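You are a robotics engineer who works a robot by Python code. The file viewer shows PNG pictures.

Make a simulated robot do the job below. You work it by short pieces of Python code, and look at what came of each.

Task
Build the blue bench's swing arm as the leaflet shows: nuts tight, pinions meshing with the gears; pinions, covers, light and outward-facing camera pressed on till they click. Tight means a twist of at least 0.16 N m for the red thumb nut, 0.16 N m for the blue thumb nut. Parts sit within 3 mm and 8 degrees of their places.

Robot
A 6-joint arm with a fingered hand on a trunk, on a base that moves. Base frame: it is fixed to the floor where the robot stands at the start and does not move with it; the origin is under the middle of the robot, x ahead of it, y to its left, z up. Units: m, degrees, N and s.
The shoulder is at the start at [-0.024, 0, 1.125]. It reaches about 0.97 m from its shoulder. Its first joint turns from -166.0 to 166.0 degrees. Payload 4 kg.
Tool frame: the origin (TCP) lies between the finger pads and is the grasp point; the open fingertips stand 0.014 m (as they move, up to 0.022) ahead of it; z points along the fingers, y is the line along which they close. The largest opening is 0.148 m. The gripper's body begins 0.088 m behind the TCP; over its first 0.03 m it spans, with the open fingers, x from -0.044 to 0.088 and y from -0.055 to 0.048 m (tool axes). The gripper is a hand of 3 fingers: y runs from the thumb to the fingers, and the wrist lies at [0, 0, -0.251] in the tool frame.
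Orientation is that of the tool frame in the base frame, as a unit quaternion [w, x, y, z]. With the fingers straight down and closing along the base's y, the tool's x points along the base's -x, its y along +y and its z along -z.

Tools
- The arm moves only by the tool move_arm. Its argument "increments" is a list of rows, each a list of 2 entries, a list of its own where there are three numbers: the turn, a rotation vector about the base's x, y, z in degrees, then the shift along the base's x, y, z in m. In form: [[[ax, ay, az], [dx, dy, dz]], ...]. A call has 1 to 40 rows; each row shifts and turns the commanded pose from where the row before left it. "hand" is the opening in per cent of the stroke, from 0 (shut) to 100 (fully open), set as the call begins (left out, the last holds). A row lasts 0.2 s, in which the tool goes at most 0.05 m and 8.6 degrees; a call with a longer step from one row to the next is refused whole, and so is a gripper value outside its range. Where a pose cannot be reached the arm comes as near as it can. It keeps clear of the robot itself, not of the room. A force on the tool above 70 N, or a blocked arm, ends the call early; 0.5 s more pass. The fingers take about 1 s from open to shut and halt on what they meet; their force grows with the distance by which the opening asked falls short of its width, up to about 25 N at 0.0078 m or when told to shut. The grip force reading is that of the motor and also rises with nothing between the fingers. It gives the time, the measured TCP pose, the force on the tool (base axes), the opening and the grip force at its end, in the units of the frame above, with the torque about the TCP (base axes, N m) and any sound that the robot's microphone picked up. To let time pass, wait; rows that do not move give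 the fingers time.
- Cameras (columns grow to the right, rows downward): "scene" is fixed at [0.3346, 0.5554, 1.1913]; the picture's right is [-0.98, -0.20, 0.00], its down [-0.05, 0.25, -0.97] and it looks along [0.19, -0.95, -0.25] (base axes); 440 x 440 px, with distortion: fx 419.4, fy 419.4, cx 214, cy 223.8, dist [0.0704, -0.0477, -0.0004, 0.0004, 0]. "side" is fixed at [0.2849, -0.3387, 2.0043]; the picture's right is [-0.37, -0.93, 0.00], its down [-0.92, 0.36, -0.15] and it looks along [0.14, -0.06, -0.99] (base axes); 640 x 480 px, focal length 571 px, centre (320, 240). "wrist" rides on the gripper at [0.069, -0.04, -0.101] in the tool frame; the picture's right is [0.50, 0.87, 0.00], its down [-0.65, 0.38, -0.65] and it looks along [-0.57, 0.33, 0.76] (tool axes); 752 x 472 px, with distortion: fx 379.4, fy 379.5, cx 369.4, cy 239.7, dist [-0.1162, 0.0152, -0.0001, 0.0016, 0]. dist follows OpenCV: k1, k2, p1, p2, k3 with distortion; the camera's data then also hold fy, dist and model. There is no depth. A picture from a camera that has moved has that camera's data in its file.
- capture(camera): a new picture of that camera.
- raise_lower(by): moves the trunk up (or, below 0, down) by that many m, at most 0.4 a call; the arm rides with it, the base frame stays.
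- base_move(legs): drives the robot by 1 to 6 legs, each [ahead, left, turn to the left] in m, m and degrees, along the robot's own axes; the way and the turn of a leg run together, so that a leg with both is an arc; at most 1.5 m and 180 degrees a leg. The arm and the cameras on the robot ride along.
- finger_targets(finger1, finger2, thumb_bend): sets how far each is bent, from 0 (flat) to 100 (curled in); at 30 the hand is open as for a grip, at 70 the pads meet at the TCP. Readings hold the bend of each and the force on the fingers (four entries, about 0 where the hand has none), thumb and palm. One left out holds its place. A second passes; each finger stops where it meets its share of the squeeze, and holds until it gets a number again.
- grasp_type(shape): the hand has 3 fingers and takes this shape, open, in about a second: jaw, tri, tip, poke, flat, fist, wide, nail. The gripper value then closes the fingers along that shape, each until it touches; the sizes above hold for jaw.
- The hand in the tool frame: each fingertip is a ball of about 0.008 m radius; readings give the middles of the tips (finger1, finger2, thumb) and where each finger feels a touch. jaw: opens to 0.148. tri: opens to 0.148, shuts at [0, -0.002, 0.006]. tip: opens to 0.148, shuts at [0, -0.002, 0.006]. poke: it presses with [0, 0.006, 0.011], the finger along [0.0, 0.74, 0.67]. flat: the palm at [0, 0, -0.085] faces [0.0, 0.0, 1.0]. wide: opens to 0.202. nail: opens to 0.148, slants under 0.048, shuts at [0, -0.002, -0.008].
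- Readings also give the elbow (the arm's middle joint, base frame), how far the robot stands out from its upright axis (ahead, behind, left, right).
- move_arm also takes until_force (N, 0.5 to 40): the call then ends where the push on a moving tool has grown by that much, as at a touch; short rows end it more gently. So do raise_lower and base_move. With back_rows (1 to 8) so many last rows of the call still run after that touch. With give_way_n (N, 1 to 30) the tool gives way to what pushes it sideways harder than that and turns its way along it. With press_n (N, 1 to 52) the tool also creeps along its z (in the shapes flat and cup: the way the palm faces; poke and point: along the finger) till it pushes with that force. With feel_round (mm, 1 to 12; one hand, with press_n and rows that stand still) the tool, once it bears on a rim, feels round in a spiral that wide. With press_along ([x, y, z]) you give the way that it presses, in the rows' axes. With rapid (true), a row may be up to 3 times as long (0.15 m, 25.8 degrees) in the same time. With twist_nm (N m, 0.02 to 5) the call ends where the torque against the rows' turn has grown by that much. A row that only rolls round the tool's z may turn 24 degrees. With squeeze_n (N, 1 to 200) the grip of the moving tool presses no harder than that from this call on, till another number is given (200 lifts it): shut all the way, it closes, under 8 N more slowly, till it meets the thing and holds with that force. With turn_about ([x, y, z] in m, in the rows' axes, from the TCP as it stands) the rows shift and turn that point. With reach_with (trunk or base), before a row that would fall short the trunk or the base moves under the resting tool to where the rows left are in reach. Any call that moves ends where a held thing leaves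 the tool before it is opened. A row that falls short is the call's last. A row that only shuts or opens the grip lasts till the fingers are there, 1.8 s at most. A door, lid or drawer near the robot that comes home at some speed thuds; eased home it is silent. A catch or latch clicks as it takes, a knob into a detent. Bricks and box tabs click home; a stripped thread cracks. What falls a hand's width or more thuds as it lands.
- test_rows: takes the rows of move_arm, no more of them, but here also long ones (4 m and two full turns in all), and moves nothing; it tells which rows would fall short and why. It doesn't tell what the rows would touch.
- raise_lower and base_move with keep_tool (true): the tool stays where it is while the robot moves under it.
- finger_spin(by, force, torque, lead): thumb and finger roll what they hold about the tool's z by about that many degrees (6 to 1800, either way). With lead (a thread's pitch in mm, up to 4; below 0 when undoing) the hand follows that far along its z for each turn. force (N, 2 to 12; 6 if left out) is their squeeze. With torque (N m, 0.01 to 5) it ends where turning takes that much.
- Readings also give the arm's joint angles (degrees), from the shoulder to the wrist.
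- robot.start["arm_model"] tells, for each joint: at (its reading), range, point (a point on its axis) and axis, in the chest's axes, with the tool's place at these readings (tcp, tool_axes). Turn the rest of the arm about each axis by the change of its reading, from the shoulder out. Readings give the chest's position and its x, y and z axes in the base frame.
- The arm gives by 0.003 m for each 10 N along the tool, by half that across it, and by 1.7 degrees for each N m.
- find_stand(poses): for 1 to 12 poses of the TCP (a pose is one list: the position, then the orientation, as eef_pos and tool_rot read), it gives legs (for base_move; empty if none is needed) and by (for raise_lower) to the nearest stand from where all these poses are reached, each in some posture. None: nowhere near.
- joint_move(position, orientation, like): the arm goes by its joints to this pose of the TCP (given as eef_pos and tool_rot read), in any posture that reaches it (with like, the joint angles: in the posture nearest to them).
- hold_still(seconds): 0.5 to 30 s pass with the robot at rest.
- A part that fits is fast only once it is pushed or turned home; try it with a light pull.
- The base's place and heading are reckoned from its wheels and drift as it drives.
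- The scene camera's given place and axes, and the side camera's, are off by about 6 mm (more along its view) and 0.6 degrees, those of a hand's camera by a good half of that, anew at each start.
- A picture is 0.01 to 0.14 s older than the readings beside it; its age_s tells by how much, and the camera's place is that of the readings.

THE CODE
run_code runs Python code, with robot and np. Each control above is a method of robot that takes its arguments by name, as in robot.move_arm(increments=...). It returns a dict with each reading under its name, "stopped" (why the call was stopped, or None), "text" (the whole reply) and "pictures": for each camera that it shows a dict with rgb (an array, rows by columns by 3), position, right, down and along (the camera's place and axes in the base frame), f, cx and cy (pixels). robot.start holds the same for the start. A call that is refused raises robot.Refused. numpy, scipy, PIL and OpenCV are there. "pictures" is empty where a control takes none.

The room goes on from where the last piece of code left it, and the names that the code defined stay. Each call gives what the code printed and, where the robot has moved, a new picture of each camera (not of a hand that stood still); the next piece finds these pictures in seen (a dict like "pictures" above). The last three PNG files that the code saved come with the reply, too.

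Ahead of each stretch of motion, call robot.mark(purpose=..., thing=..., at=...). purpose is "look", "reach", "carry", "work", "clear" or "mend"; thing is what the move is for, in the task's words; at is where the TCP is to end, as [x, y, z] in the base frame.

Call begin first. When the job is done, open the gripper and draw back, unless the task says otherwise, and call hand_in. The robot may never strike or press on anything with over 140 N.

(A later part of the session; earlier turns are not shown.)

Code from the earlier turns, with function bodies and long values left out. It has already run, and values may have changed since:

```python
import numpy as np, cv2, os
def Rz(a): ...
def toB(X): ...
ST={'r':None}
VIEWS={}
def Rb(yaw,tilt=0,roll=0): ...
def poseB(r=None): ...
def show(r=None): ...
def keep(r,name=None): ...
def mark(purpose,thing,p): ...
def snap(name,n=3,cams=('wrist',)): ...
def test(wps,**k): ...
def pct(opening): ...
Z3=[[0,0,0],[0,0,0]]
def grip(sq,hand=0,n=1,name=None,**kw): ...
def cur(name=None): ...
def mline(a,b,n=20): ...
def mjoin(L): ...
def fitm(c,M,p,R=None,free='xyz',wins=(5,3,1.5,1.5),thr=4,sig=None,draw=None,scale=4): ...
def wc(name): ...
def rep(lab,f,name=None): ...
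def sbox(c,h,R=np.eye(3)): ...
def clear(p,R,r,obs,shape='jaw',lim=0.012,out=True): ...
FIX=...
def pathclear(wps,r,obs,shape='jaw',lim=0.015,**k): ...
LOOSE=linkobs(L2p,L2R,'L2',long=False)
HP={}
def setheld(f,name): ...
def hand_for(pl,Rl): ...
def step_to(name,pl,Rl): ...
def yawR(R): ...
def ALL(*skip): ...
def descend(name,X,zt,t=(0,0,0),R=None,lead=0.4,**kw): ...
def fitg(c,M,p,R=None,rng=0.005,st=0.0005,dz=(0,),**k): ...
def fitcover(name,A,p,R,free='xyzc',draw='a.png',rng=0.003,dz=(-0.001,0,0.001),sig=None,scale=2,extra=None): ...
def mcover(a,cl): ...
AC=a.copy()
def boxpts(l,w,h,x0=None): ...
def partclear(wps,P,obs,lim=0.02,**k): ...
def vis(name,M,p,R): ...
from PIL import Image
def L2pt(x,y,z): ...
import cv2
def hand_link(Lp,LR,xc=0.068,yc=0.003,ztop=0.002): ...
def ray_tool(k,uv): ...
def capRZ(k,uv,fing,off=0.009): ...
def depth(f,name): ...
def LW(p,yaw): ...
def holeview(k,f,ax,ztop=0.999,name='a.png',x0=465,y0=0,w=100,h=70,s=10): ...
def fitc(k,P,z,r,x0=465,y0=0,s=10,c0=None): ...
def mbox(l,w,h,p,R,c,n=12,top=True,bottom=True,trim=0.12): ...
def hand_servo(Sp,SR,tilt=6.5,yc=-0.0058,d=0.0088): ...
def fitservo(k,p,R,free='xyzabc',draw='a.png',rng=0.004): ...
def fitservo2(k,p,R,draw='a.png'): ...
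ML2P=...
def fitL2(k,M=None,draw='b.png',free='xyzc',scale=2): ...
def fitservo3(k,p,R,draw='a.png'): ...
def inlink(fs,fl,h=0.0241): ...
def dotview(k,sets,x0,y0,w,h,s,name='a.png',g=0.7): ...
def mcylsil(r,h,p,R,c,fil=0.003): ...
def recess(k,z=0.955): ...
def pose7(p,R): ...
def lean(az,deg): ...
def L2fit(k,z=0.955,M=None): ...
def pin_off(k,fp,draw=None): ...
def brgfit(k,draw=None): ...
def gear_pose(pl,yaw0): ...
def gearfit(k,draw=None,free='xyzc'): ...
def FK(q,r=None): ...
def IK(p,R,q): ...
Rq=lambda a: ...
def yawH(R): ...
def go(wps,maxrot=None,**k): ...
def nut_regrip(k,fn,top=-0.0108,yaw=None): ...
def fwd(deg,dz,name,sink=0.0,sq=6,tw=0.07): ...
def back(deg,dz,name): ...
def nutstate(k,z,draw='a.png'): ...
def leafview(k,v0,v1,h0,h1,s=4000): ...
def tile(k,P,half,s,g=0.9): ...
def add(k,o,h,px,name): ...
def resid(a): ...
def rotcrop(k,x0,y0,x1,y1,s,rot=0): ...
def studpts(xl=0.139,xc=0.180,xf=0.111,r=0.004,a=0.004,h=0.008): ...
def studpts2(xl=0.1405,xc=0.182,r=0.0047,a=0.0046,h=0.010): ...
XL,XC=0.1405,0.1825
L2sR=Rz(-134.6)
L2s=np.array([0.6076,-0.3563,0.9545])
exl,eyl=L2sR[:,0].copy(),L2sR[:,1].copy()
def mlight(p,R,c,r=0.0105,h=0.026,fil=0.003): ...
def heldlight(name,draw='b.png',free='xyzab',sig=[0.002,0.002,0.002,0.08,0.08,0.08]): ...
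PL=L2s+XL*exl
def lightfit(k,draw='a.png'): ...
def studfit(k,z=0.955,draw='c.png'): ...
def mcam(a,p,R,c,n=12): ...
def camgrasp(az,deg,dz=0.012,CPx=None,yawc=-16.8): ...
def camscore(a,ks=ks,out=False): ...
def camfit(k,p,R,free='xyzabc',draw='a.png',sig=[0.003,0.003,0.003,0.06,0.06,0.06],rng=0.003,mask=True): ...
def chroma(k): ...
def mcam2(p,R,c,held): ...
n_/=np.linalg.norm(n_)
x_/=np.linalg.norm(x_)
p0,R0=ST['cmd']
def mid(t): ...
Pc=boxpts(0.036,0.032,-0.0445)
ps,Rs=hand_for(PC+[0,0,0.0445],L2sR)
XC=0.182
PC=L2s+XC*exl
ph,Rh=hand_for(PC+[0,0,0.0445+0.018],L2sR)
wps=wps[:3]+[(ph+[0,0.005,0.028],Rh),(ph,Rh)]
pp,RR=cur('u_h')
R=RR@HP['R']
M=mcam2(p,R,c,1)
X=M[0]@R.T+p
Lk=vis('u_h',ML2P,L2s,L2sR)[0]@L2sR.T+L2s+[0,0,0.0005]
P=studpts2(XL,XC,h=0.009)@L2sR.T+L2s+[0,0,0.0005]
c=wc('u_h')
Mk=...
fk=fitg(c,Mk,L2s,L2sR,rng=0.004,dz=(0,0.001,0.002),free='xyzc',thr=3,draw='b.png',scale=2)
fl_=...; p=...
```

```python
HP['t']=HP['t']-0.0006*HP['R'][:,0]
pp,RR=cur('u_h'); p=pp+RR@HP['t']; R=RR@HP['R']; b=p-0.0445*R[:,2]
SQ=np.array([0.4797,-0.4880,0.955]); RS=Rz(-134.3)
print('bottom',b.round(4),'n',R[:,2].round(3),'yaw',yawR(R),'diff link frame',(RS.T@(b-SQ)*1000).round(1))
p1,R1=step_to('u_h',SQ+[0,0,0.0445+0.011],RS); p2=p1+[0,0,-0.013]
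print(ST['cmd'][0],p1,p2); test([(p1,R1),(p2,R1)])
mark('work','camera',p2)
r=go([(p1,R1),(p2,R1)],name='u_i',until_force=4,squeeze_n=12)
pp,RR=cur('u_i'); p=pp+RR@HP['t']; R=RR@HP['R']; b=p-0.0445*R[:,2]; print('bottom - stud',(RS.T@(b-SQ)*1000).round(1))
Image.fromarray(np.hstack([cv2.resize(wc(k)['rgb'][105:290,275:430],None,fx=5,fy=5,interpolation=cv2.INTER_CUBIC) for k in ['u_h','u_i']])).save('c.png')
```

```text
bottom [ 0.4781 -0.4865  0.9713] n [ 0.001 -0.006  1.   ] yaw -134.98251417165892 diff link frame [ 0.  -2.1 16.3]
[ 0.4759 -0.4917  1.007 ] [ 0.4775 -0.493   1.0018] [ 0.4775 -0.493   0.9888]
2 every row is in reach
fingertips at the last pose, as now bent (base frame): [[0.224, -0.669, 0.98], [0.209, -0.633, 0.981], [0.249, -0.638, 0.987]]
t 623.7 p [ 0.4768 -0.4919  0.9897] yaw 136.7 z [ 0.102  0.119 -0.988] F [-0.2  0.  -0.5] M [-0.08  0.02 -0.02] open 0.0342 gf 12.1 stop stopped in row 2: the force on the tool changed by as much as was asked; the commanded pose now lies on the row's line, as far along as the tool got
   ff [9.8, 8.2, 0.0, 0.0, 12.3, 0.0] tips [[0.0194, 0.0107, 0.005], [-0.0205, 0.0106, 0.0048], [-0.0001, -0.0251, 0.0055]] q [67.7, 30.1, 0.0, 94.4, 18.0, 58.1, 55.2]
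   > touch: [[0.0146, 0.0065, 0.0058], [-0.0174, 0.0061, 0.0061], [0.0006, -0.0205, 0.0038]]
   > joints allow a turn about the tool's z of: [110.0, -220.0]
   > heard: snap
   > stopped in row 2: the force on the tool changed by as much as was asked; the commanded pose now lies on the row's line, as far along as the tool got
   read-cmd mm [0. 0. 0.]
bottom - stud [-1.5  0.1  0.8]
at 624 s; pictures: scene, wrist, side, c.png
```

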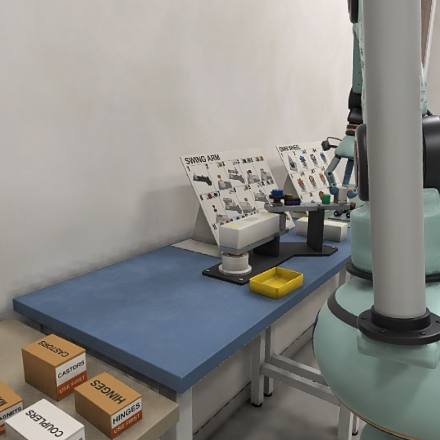

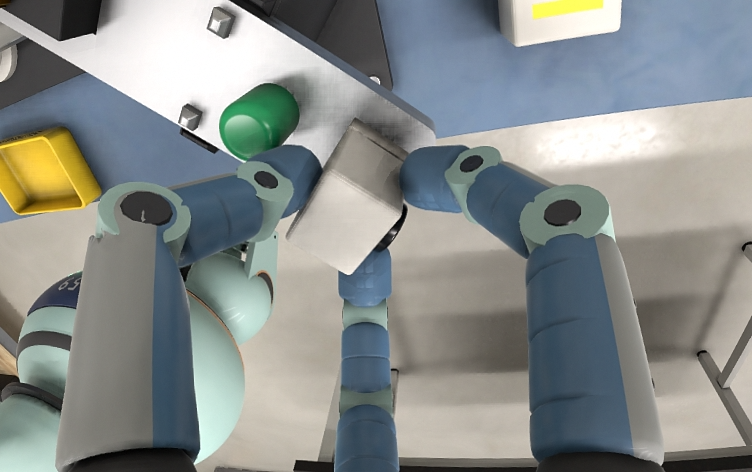

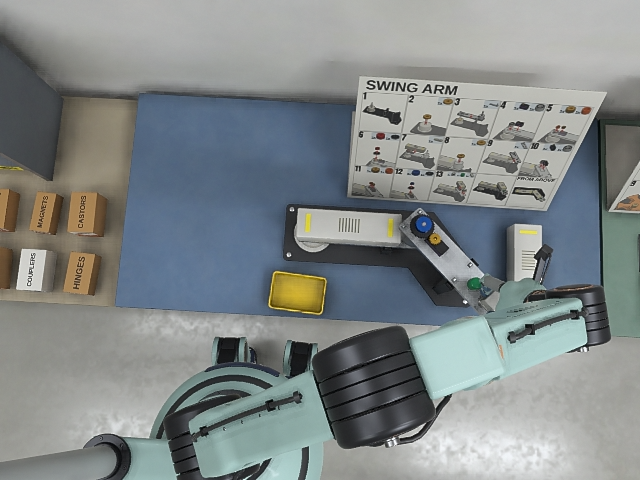

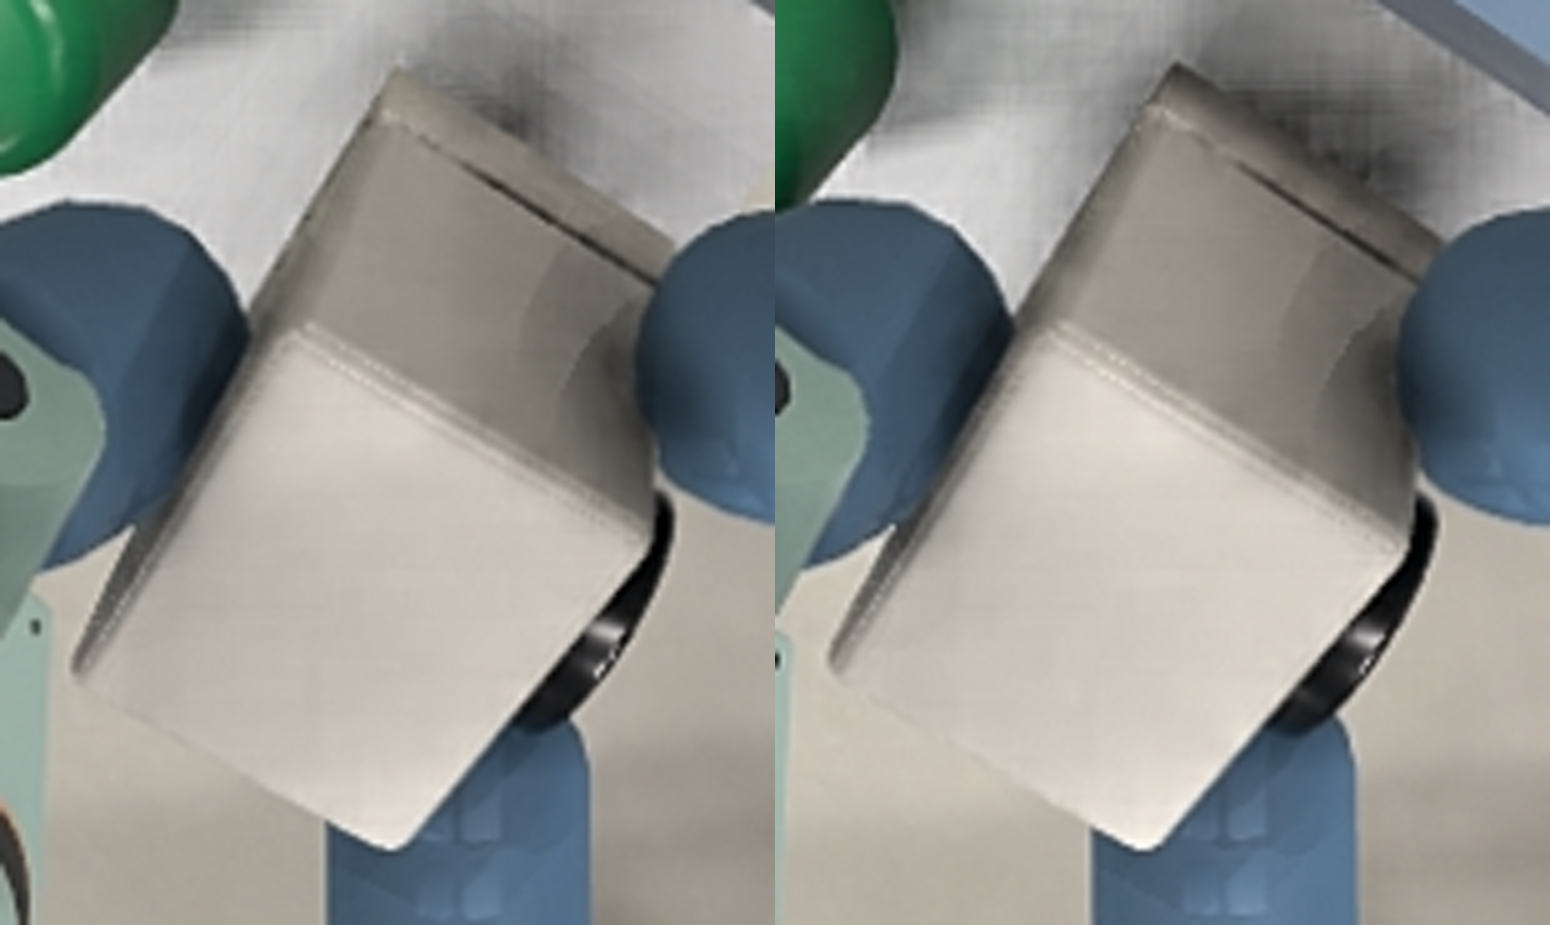

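```python
r=robot.move_arm(increments=[Z3]*4,press_n=9,press_along=[0,0,-1]); keep(r); show(r); snap('u_s')
Fz=toB(r['wrist_force'])[2]
pm=(cur('u_s')[0]+poseB()[0])/2
ST['cmd']=(pm-[0,0,0.0003*max(Fz,0)],ST['cmd'][1]); print(Fz,pm)
p0,R0=ST['cmd']
r=go([(p0+[0,0,0.0003*max(Fz,0)+0.0026],R0)],name='u_p',tail=2)
print(cur('u_i')[0],cur('u_s')[0],cur('u_p')[0])
```

```text
t 624.7 p [ 0.4755 -0.493   0.9895] yaw 136.8 z [ 0.108  0.118 -0.987] F [-0.5 -0.3  8. ] M [-0.05  0.03  0.  ] open 0.0347 gf 12.4 stop None
   ff [9.9, 9.4, 0.1, 0.0, 13.1, 0.1] tips [[0.0194, 0.0107, 0.005], [-0.0205, 0.0106, 0.0048], [0.0002, -0.0254, 0.0051]] q [67.8, 30.2, 0.0, 94.5, 18.1, 57.9, 55.0]
   > mean force: [-0.59, -0.09, 6.32]
   > touch: [[0.0149, 0.006, 0.0063], [-0.0169, 0.005, 0.0061], [0.0001, -0.0216, 0.0041]]
   > joints allow a turn about the tool's z of: [110.0, -220.0]
8.0 [ 0.4763 -0.4935  0.9892]
t 625.4 p [ 0.4764 -0.4928  0.9903] yaw 136.8 z [ 0.102  0.121 -0.987] F [-1.9 -0.4  0.6] M [-0.03  0.04  0.02] open 0.0347 gf 12.3 stop None
   ff [9.5, 9.5, 0.0, 0.0, 11.8, 0.0] tips [[0.0194, 0.0107, 0.005], [-0.0205, 0.0106, 0.0048], [0.0002, -0.0254, 0.0051]] q [67.7, 30.2, 0.0, 94.2, 17.9, 58.2, 55.3]
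   > mean force: [-2.13, 0.69, 0.3]
   > touch: [[0.0152, 0.0061, 0.0051], [-0.0165, 0.0041, 0.0057], [0.0005, -0.0216, 0.0044]]
   > joints allow a turn about the tool's z of: [110.0, -220.0]
   read-cmd mm [ 0.1  0.7 -1.5]
[ 0.4765 -0.4931  0.9903] [ 0.4771 -0.494   0.989 ] [ 0.4764 -0.4939  0.99  ]
at 625 s; pictures: scene, wrist, side
```

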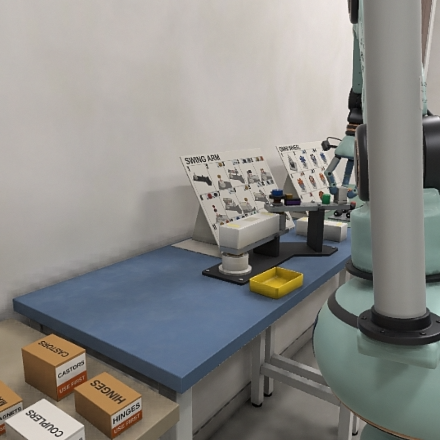

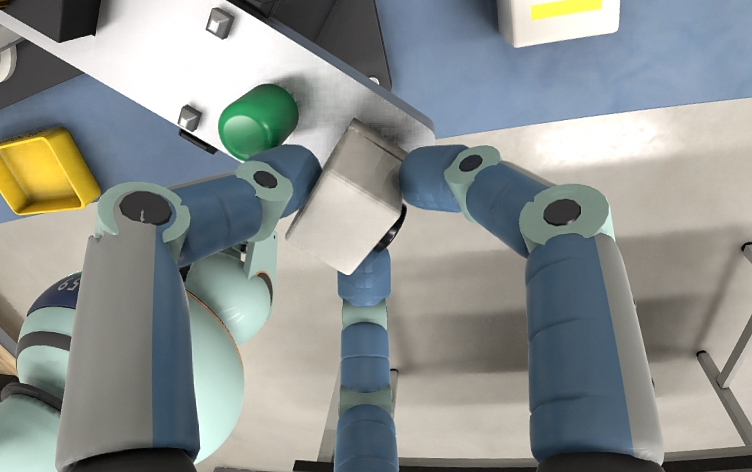

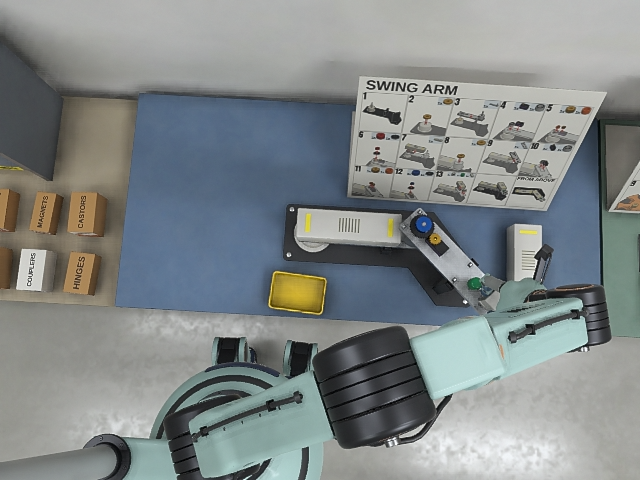

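```python
p0,R0=ST['cmd']
r=go([(p0+[0,0,0.0016],R0)],name='u_p2',tail=2)
print(cur('u_p2')[0])
```

```text
t 626.1 p [ 0.4762 -0.4927  0.9906] yaw 136.8 z [ 0.102  0.121 -0.987] F [-0.5 -0.4 -2.5] M [-0.09  0.02  0.07] open 0.0345 gf 11.4 stop None
   ff [9.0, 8.8, 0.0, 0.0, 12.0, 0.0] tips [[0.0194, 0.0107, 0.005], [-0.0205, 0.0106, 0.0048], [0.0002, -0.0254, 0.0051]] q [67.7, 30.2, 0.0, 94.3, 17.9, 58.2, 55.2]
   > mean force: [-1.16, 0.09, -2.63]
   > touch: [[0.0145, 0.0056, 0.0061], [-0.0167, 0.0053, 0.0058], [0.0003, -0.0208, 0.0032]]
   > joints allow a turn about the tool's z of: [110.0, -220.0]
   read-cmd mm [-0.1  0.8 -2.8]
[ 0.4764 -0.4939  0.9902]
at 626 s; pictures: scene, wrist, side
```

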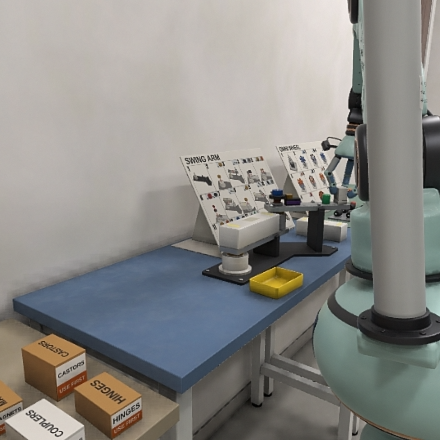

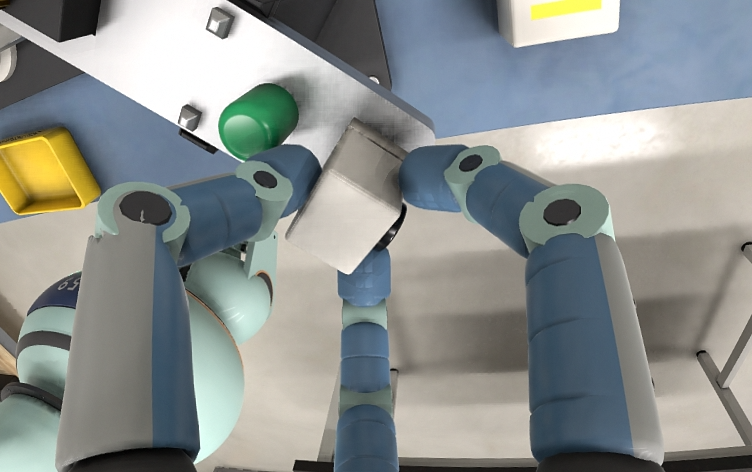

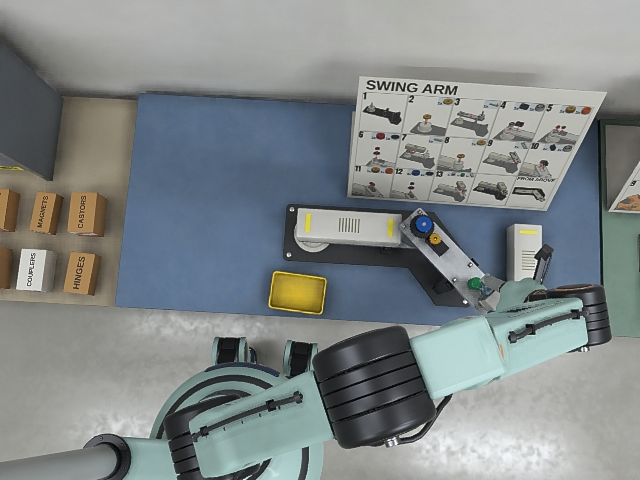

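```python
print(np.round(AC,4))
for k in ['c1','c2','c3','c4','c5','c6','c7','c8','c9']:
    p,R=cur(k); print(k,p.round(4),round(yawH(R),1),R[:,2].round(3),np.round(np.array(VIEWS[k].get('tips',[0]))*1000,1).tolist())
C2=np.array([0.567,-0.592,0.820])
for l in (0.146,0.148,0.150):
  A2=np.array(AC).copy(); A2[0]=l
  for k in ['l2_up','s2_up','l2_s']:
    f=fitcover(k,A2,C2,np.eye(3),free='xyc',dz=(0,),rng=0.008,draw='a.png' if k=='l2_up' and l==0.148 else None,scale=4)
Image.fromarray(np.vstack([np.hstack([wc(k)['rgb'] for k in ['c3','c4']]),np.hstack([wc(k)['rgb'] for k in ['c6','c8']])])).save('b.png')
```

```text
[0.1974 0.056  0.0477 0.0162 0.0257 0.0352 0.006  0.0025 0.0266 0.0037]
c1 [0.5582 0.046  0.8963] -89.5 [-0.011  0.003 -1.   ] [[47.1, 27.4, 6.2], [-46.4, 27.2, 6.2], [0.1, -53.4, 6.4]]
c2 [0.5597 0.0468 0.8614] -88.9 [ 0.003 -0.001 -1.   ] [[31.8, 21.5, 6.0], [-30.0, 21.4, 5.8], [-0.8, -45.7, 6.1]]
c3 [0.5592 0.045  0.8803] -89.0 [ 0.004  0.001 -1.   ] [[31.9, 20.3, 4.5], [-30.7, 19.2, 5.5], [-0.6, -47.9, 6.1]]
c4 [ 0.6222 -0.2221  0.9818] -89.9 [-0.016 -0.006 -1.   ] [[31.9, 20.3, 4.5], [-30.7, 19.2, 5.5], [-0.6, -47.9, 6.1]]
c5 [ 0.6224 -0.2238  0.9398] -89.0 [-0.007  0.    -1.   ] [[31.9, 20.3, 4.5], [-30.7, 19.2, 5.5], [-0.6, -47.9, 6.1]]
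c6 [ 0.622  -0.2242  0.9316] -89.0 [-0.014 -0.005 -1.   ] [[32.4, 18.8, 4.6], [-30.7, 19.2, 5.5], [-0.6, -47.9, 6.1]]
c7 [ 0.6212 -0.224   0.9308] -89.2 [-0.014 -0.007 -1.   ] [[32.4, 18.8, 4.6], [-31.5, 18.1, 5.4], [-0.6, -47.9, 6.1]]
c8 [ 0.6221 -0.2238  0.9314] -89.1 [-0.013 -0.007 -1.   ] [[32.4, 18.8, 4.6], [-31.1, 19.5, 4.7], [-0.3, -47.6, 6.7]]
c9 [ 0.6224 -0.2239  0.9317] -89.2 [-0.013 -0.007 -1.   ] [[32.4, 18.8, 4.6], [-31.0, 17.9, 4.3], [-0.3, -47.6, 6.7]]
   cover p [ 0.5739 -0.5917  0.82  ] yaw 0.58 n [0. 0. 1.] q 0.60 rms 0.29 tool mm [-139.38  125.41  214.84]
   cover p [ 0.575  -0.5916  0.82  ] yaw 0.24 n [0. 0. 1.] q 0.58 rms 0.30 tool mm [-156.46  122.24  212.82]
   cover p [ 0.5741 -0.5904  0.82  ] yaw 0.29 n [0. 0. 1.] q 0.59 rms 0.35 tool mm [-123.17  156.37  125.51]
   cover p [ 0.5739 -0.5917  0.82  ] yaw 0.53 n [0. 0. 1.] q 0.72 rms 0.30 tool mm [-139.41  125.33  214.84]
   cover p [ 0.5737 -0.5915  0.82  ] yaw 0.17 n [0. 0. 1.] q 0.73 rms 0.37 tool mm [-157.18  121.23  212.82]
   cover p [ 0.5742 -0.5903  0.82  ] yaw 0.30 n [0. 0. 1.] q 0.62 rms 0.29 tool mm [-123.04  156.45  125.5 ]
   cover p [ 0.5739 -0.5917  0.82  ] yaw 0.51 n [0. 0. 1.] q 0.71 rms 0.29 tool mm [-139.36  125.35  214.84]
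   cover p [ 0.5739 -0.5915  0.82  ] yaw 0.27 n [0. 0. 1.] q 0.66 rms 0.27 tool mm [-157.14  121.36  212.82]
   cover p [ 0.5736 -0.5904  0.82  ] yaw 0.36 n [0. 0. 1.] q 0.70 rms 0.34 tool mm [-123.49  156.03  125.55]
at 626 s; pictures: a.png, b.png
```

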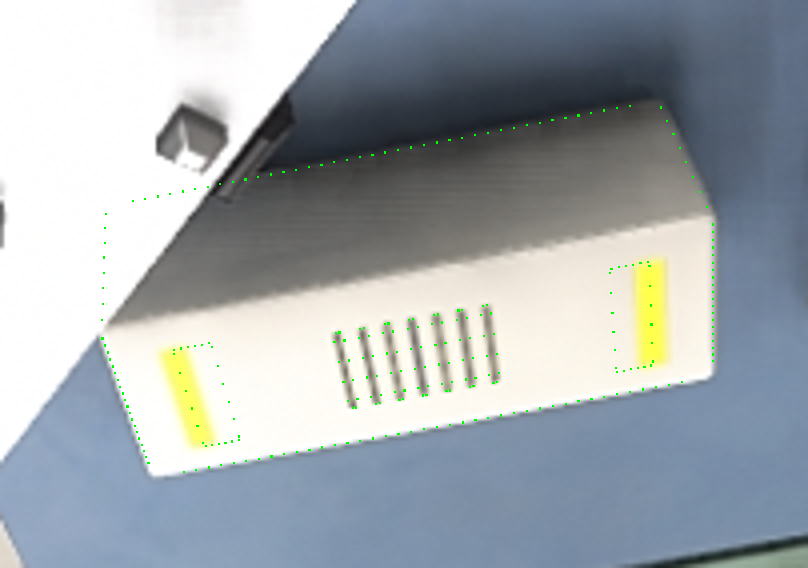

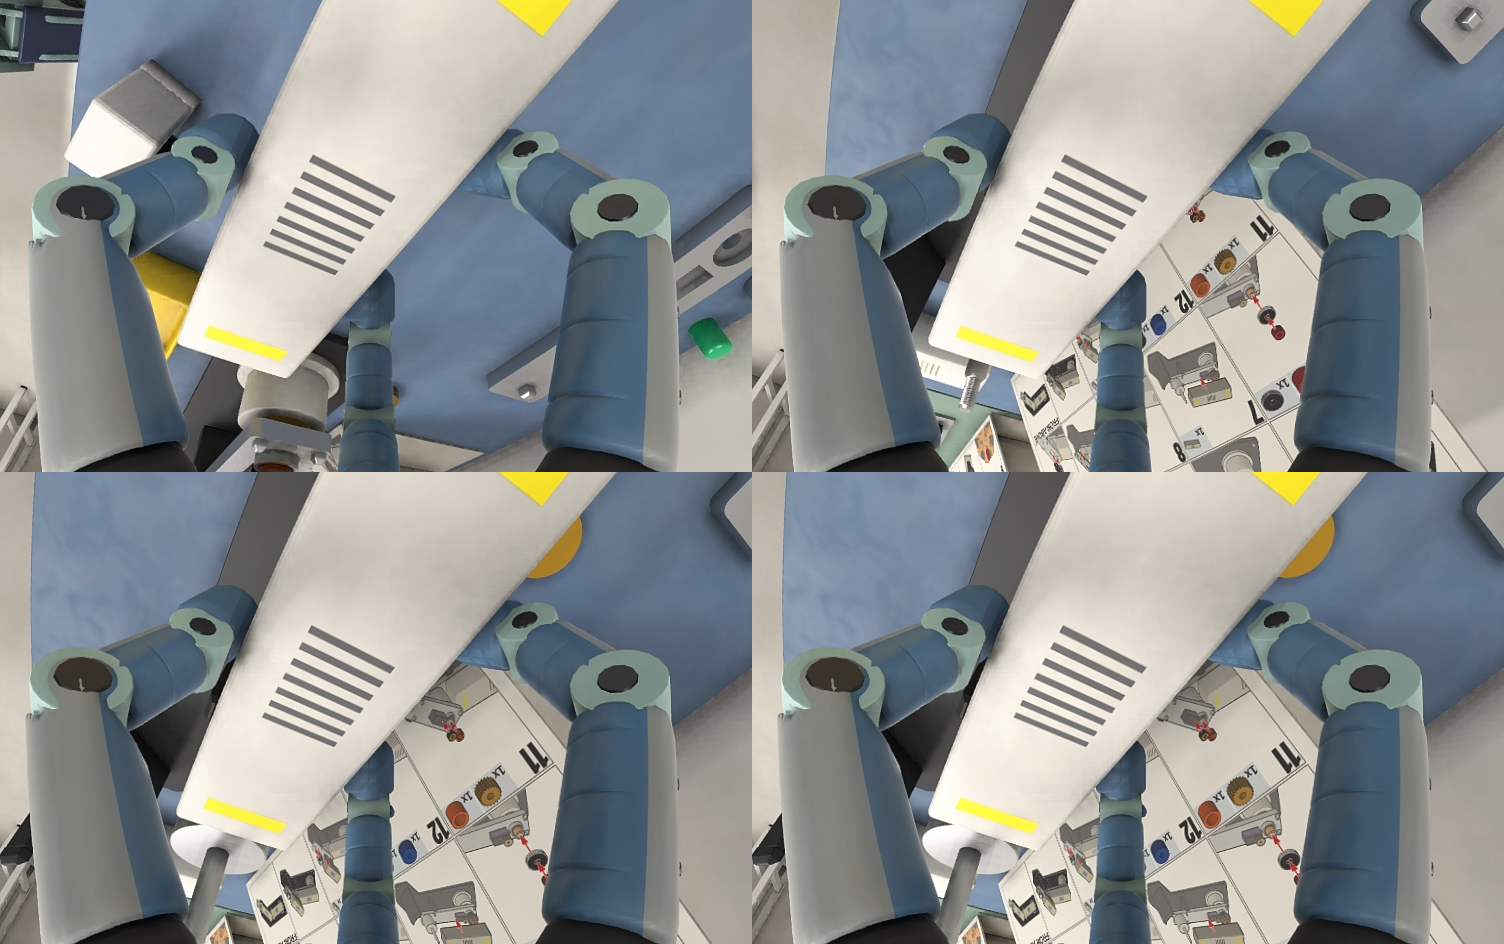

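```python
A2=np.array(AC).copy(); A2[0]=0.149; A2[3]=0.0122; A2[4]=0.0194
C2=np.array([0.574,-0.5913,0.820]); C2R=Rz(0.4)
FIX['camS']=sbox(SQ+[0,0,0.0222]+RS@[0.002,0,0],np.array([0.0155,0.016,0.0223]),RS); LOOSE.pop('camP',None)
LOOSE['cover2']=sbox(C2+[0,0,0.024],np.array([0.0745,0.028,0.024]),C2R)
Rg=Rb(-179.6); pg=C2*[1,1,0]-Rg@[0,-0.0135,0]+[0,0,0.8614]; print(pg)
p0,R0=ST['cmd']
pu=p0+[0,0,0.042]
test([(pu,R0)]); pathclear([(pu,R0)],0.029,ALL(),'tip',0.012)
clear(pu,R0,0.082,ALL(),'jaw',0.03); clear(pu,R0,0.05,ALL(),'jaw',0.03)
wps=[(pu,R0),(np.array([0.555,-0.595,1.025]),Rb(-190)),(pg+[0,0,0.09],Rg),(pg+[0,0,0.036],Rg)]
test(wps)
sv=ST['cmd']; ST['cmd']=(pu,R0)
pathclear(wps[1:],0.082,ALL(),'jaw',0.03); print('--'); pathclear(wps[1:]+[(pg,Rg)],0.0545,ALL(),'jaw',0.03)
ST['cmd']=sv
```

```text
[ 0.5741 -0.6048  0.8614]
3 every row is in reach
fingertips at the last pose, as now bent (base frame): [[0.223, -0.669, 1.028], [0.209, -0.633, 1.028], [0.249, -0.638, 1.033]]
   path camS f2tip 0.2 [ 0.476 -0.494  0.993]
   path lightS thtip 5.9 [ 0.476 -0.494  0.993]
   clr 
   clr 
11 every row is in reach
fingertips at the last pose, as now bent (base frame): [[0.279, -0.807, 0.891], [0.244, -0.79, 0.891], [0.277, -0.766, 0.891]]
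   path cover2 f1tip 27.4 [ 0.574 -0.605  0.897]
--
   path cover2 f2tip 4.6 [ 0.574 -0.605  0.873]
   path camS f2tip 26.7 [ 0.489 -0.51   1.034]
   path bench f1tip 27.2 [ 0.574 -0.605  0.861]
at 626 s; pictures: scene, wrist, side
```

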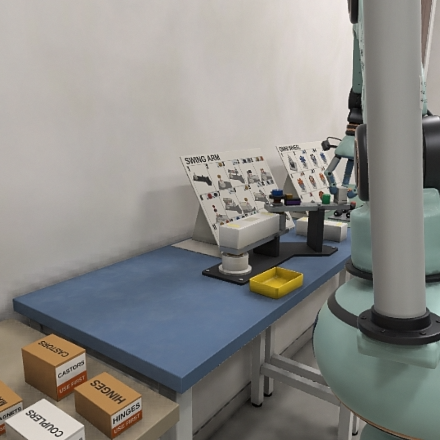

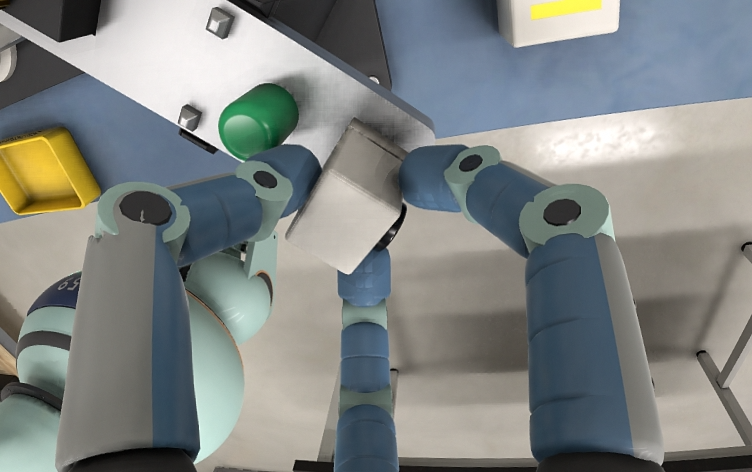

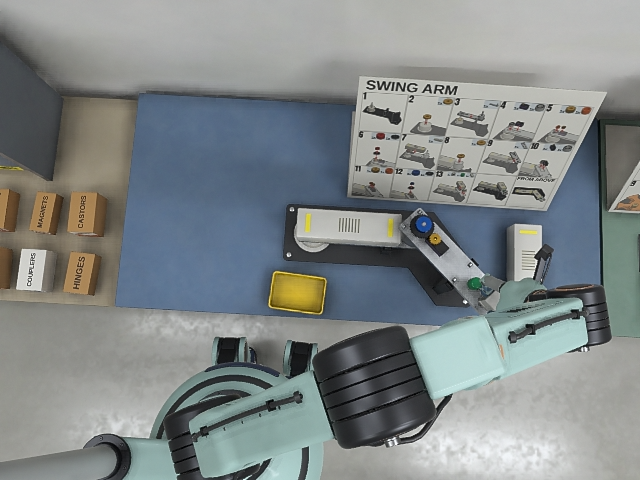

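```python
mark('clear','camera',pu)
r=grip(12,hand=pct(0.045),n=1,name='u_r')
r=go([(pu,R0)],name='u_up')
mark('reach','short cover',pg)
r=robot.grasp_type(shape='jaw'); keep(r)
r=go(wps[1:],maxrot=60,name='v_hov',hand=pct(0.093))
f=fitcover('v_hov',A2,C2,C2R,free='xyzc',dz=(0,0.001,0.002),rng=0.004)
Image.fromarray(np.vstack([wc('u_r')['rgb'],wc('u_up')['rgb']])).save('b.png')
```

```text
t 627.4 p [ 0.4766 -0.4929  0.9914] yaw 136.7 z [ 0.107  0.124 -0.987] F [ 0.3 -0.3  0.3] M [ 0.02 -0.01  0.02] open 0.0457 gf 0.0 stop None
   ff [0.0, 0.1, 0.0, 0.0, 0.0, 0.0] tips [[0.0262, 0.0143, 0.0057], [-0.0263, 0.0145, 0.0056], [0.0005, -0.0304, 0.0062]] q [67.7, 30.1, 0.0, 94.1, 18.0, 58.4, 55.2]
   > mean force: [-0.26, 0.35, -0.54]
   > joints allow a turn about the tool's z of: [110.0, -220.0]
t 628.3 p [ 0.4766 -0.4936  1.0334] yaw 136.8 z [ 0.104  0.123 -0.987] F [ 0.5 -0.4  1.4] M [-0.   -0.02  0.  ] open 0.0461 gf 0.0 stop None
   ff [0.0, 0.1, 0.0, 0.0, 0.0, 0.1] tips [[0.0262, 0.0143, 0.0057], [-0.0264, 0.014, 0.0055], [0.0005, -0.0304, 0.0062]] q [68.2, 27.0, 0.0, 91.9, 17.1, 63.7, 56.6]
   > joints allow a turn about the tool's z of: [110.0, -230.0]
   read-cmd mm [ 0.3 -0.1 -2. ]
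t 631.8 p [ 0.573  -0.6028  0.8964] yaw -179.9 z [-0.004 -0.001 -1.   ] F [0.3 0.  0.8] M [0.   0.02 0.  ] open 0.0934 gf 0.1 stop None
   ff [0.1, 0.0, 0.0, 0.0, 0.0, 0.0] tips [[0.048, 0.0269, 0.0064], [-0.047, 0.0275, 0.006], [-0.0003, -0.0557, 0.0066]] q [59.4, 55.8, 0.0, 59.4, 7.3, 61.2, 27.3]
   > joints allow a turn about the tool's z of: [140.0, -200.0]
   read-cmd mm [-1.1  2.  -1. ]
   cover p [ 0.5738 -0.5895  0.8215] yaw 0.43 n [0. 0. 1.] q 0.75 rms 0.17 tool mm [ -1.13 -14.4   74.31]
at 632 s; pictures: scene, wrist, side, a.png, b.png
```

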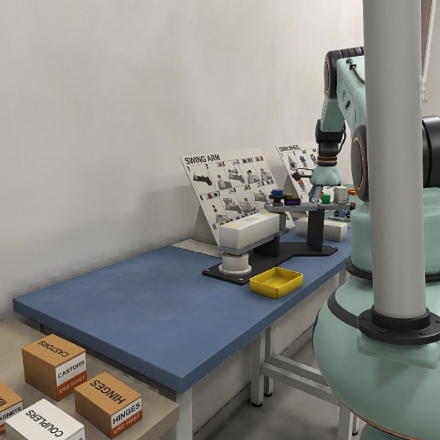

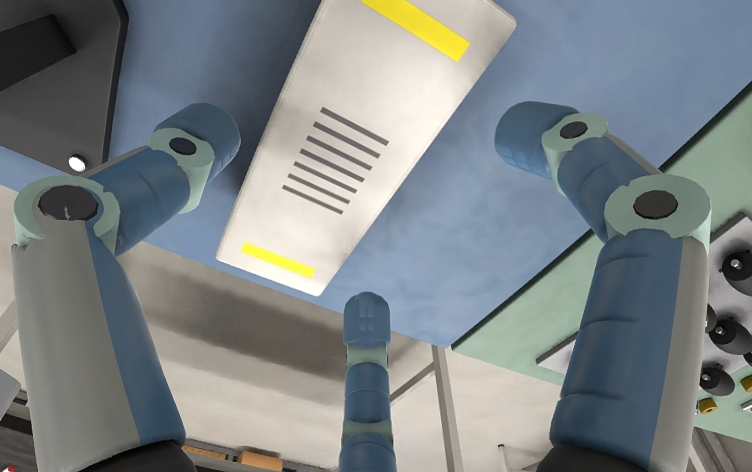

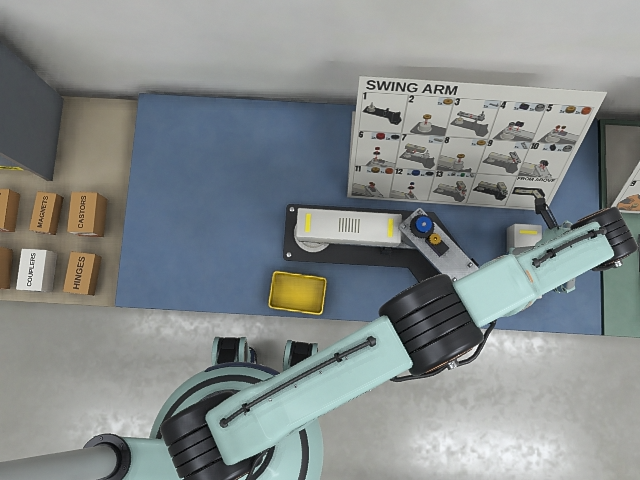

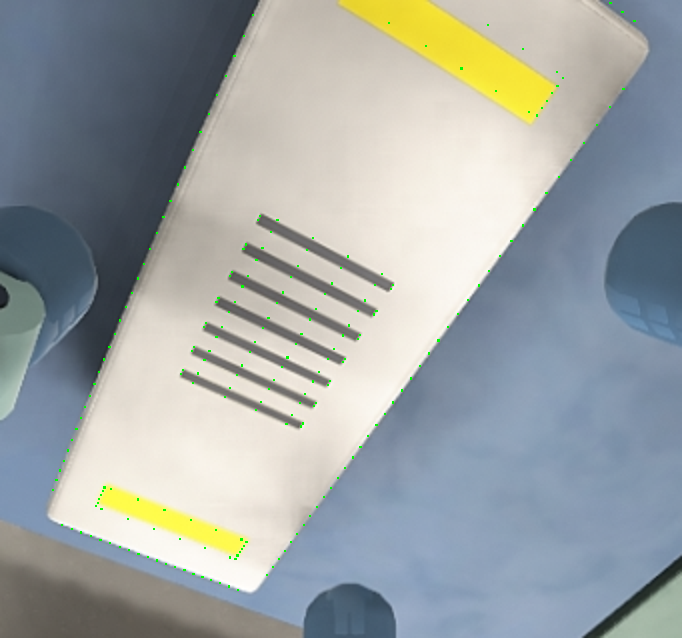

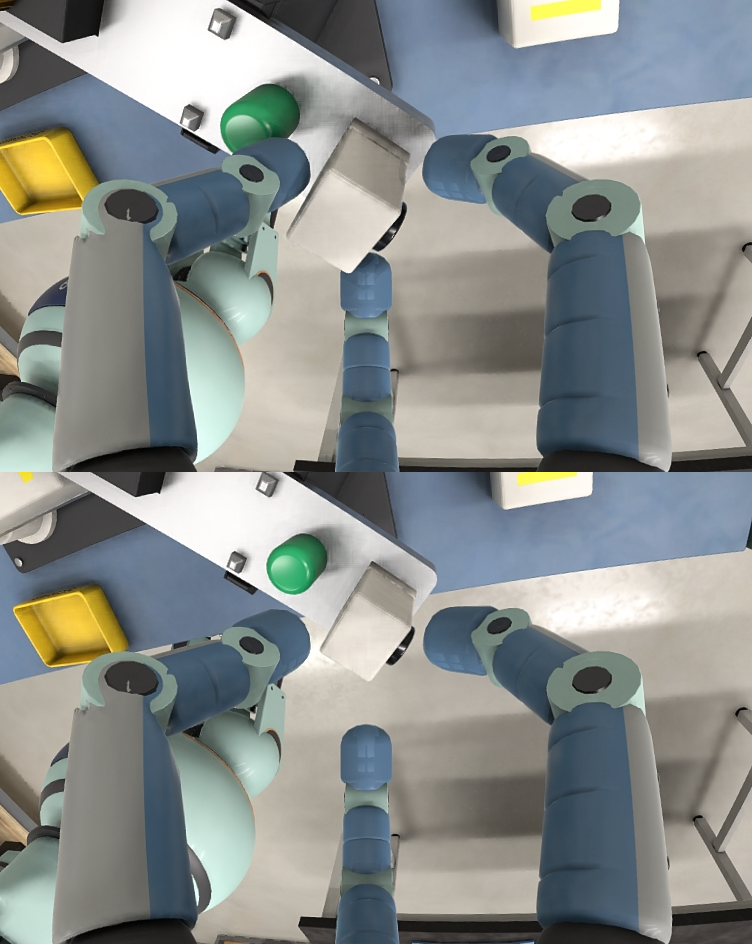

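```python
res=[]
for l in (0.146,0.147,0.1475,0.148,0.149):
  for d0 in (0.0595,0.060,0.0605,0.061,0.0615):
    for wd in (0.007,0.0075):
        A=A2.copy(); A[0]=l; A[3]=l/2-d0; A[4]=A[3]+wd
        c=wc('v_hov'); M=mcover(A,f['R'].T@(c['position']-f['p'])); M=vis('v_hov',M,f['p'],f['R'])
        g=fitm(c,M,f['p'],f['R'],free='xyzc',thr=2.5,wins=(2,1.5,1.0)); res.append((round(g['q']-0.3*g['rms'],3),l,d0,wd,round(g['q'],2),round(g['rms'],2)))
res.sort(reverse=True); print(res[:8])
_,l,d0,wd,_,_=res[0]; A2[0]=l; A2[3]=l/2-d0; A2[4]=A2[3]+wd
f=fitcover('v_hov',A2,f['p'],f['R'],free='xyzc',dz=(0,),rng=0.001,scale=3)
wps=descend('v_hov',f['p'],0.8614,t=(0,-0.0135,0),R=Rb(yawR(f['R'])-180))
print([w[0].round(4) for w in wps],yawH(wps[-1][1])); test(wps)
```

```text
[(np.float64(0.851), 0.1475, 0.0605, 0.007, np.float64(0.94), 0.3), (np.float64(0.841), 0.148, 0.061, 0.007, np.float64(0.92), 0.25), (np.float64(0.818), 0.148, 0.0615, 0.0075, np.float64(0.89), 0.26), (np.float64(0.791), 0.1475, 0.061, 0.007, np.float64(0.84), 0.16), (np.float64(0.788), 0.148, 0.0605, 0.007, np.float64(0.85), 0.19), (np.float64(0.788), 0.148, 0.0595, 0.0075, np.float64(0.88), 0.3), (np.float64(0.777), 0.148, 0.06, 0.0075, np.float64(0.86), 0.29), (np.float64(0.777), 0.148, 0.06, 0.007, np.float64(0.86), 0.27)]
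   cover p [ 0.5739 -0.5894  0.8219] yaw 0.46 n [0. 0. 1.] q 0.94 rms 0.30 tool mm [ -1.07 -14.47  73.93]
[array([ 0.5728, -0.6038,  0.8836]), array([ 0.5728, -0.6038,  0.863 ])] -179.2034417349477
3 every row is in reach
fingertips at the last pose, as now bent (base frame): [[0.297, -0.832, 0.856], [0.212, -0.793, 0.856], [0.289, -0.738, 0.856]]
at 632 s; pictures: scene, wrist, side, a.png
```

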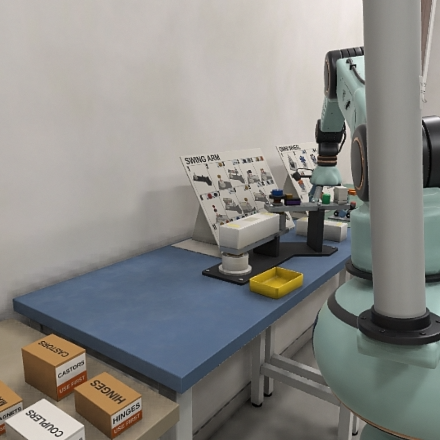

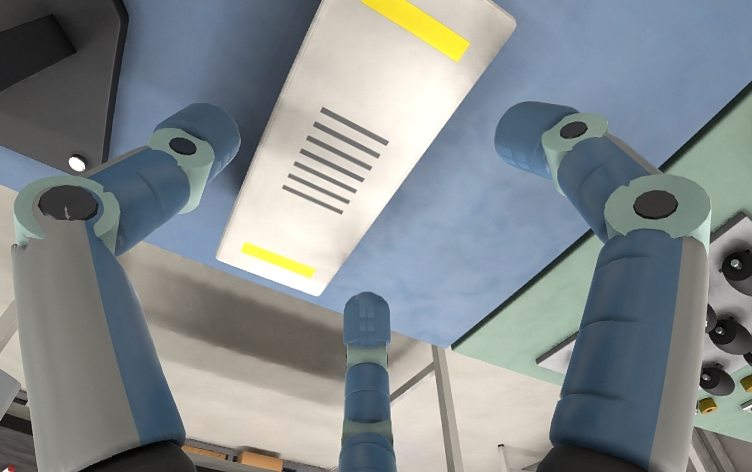

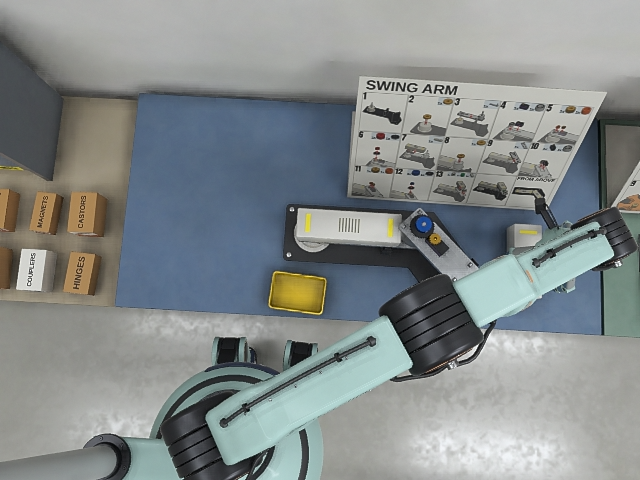

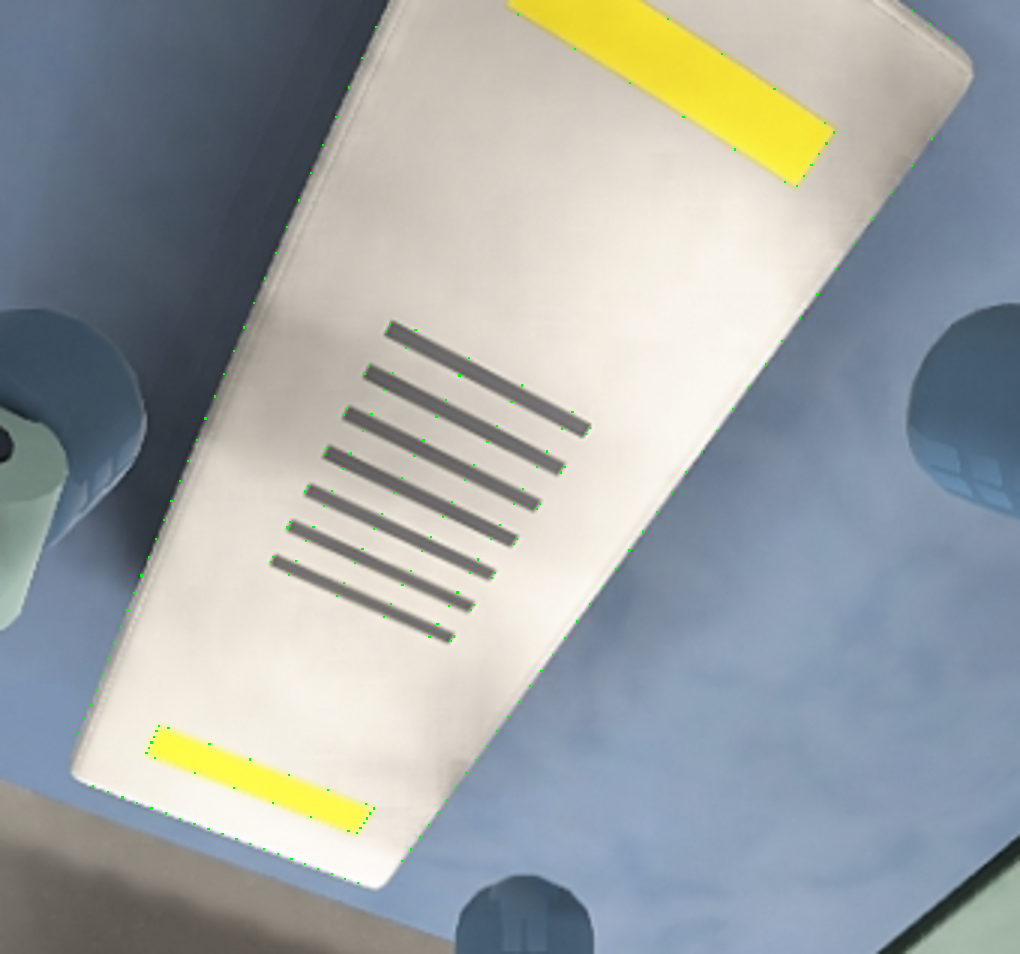

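```python
A2[0]=0.1478; A2[3]=0.0739-0.0608; A2[4]=A2[3]+0.0071
wps=[(w[0]-[0,0,0.001],w[1]) for w in wps]
r=go(wps,name='v_dn',until_force=4)
assert not r['stopped']
f=fitcover('v_dn',A2,f['p'],f['R'],free='xyzc',dz=(0,),rng=0.002,draw=None)
r=grip(15,hand=pct(0.066),n=2,name='v_g')
fg=fitcover('v_g',A2,f['p'],f['R'],free='xyzabc',sig=[0.003]*3+[0.05]*3,rng=0.003); setheld(fg,'v_g'); depth(fg,'v_g')
```

```text
t 633.7 p [ 0.5734 -0.6033  0.8603] yaw -179.7 z [ 0.003  0.005 -1.   ] F [0.2 0.5 0.1] M [-0.02  0.02  0.  ] open 0.0934 gf 0.0 stop None
   ff [0.0, 0.0, 0.1, 0.0, 0.0, 0.0] tips [[0.048, 0.0269, 0.0064], [-0.047, 0.0275, 0.006], [-0.0003, -0.0557, 0.0066]] q [59.3, 58.7, 0.0, 59.7, 7.9, 58.1, 26.4]
   > joints allow a turn about the tool's z of: [140.0, -190.0]
   read-cmd mm [ 0.6  0.5 -1.7]
   cover p [ 0.5736 -0.5882  0.8225] yaw 0.42 n [0. 0. 1.] q 0.97 rms 0.30 tool mm [  0.13 -14.27  38.29]
t 635.0 p [ 0.5733 -0.6033  0.8601] yaw -179.8 z [ 0.003  0.005 -1.   ] F [-0.6 -0.2 -0.1] M [-0.03 -0.05 -0.02] open 0.0675 gf 8.4 stop None
   ff [6.7, 7.8, 0.1, 0.1, 14.5, 0.1] tips [[0.0302, 0.0209, 0.0053], [-0.0309, 0.021, 0.0049], [0.0002, -0.0457, 0.0054]] q [59.3, 58.7, 0.0, 59.8, 7.9, 58.0, 26.4]
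   > mean force: [0.07, 0.11, -0.03]
   > touch: [[0.0297, 0.0154, 0.0056], [-0.0304, 0.0155, 0.0048], [0.0, -0.0416, 0.0067]]
   > joints allow a turn about the tool's z of: [140.0, -190.0]
   cover p [ 0.5742 -0.5902  0.823 ] yaw 0.86 n [0.001 0.011 1.   ] q 0.89 rms 0.23 tool mm [  0.85 -12.28  37.71]
   tips in link frame mm [[29.0, -33.9, 31.9], [-32.1, -33.5, 32.2], [-0.4, 32.9, 32.8]]
at 635 s; pictures: scene, wrist, side, a.png
```

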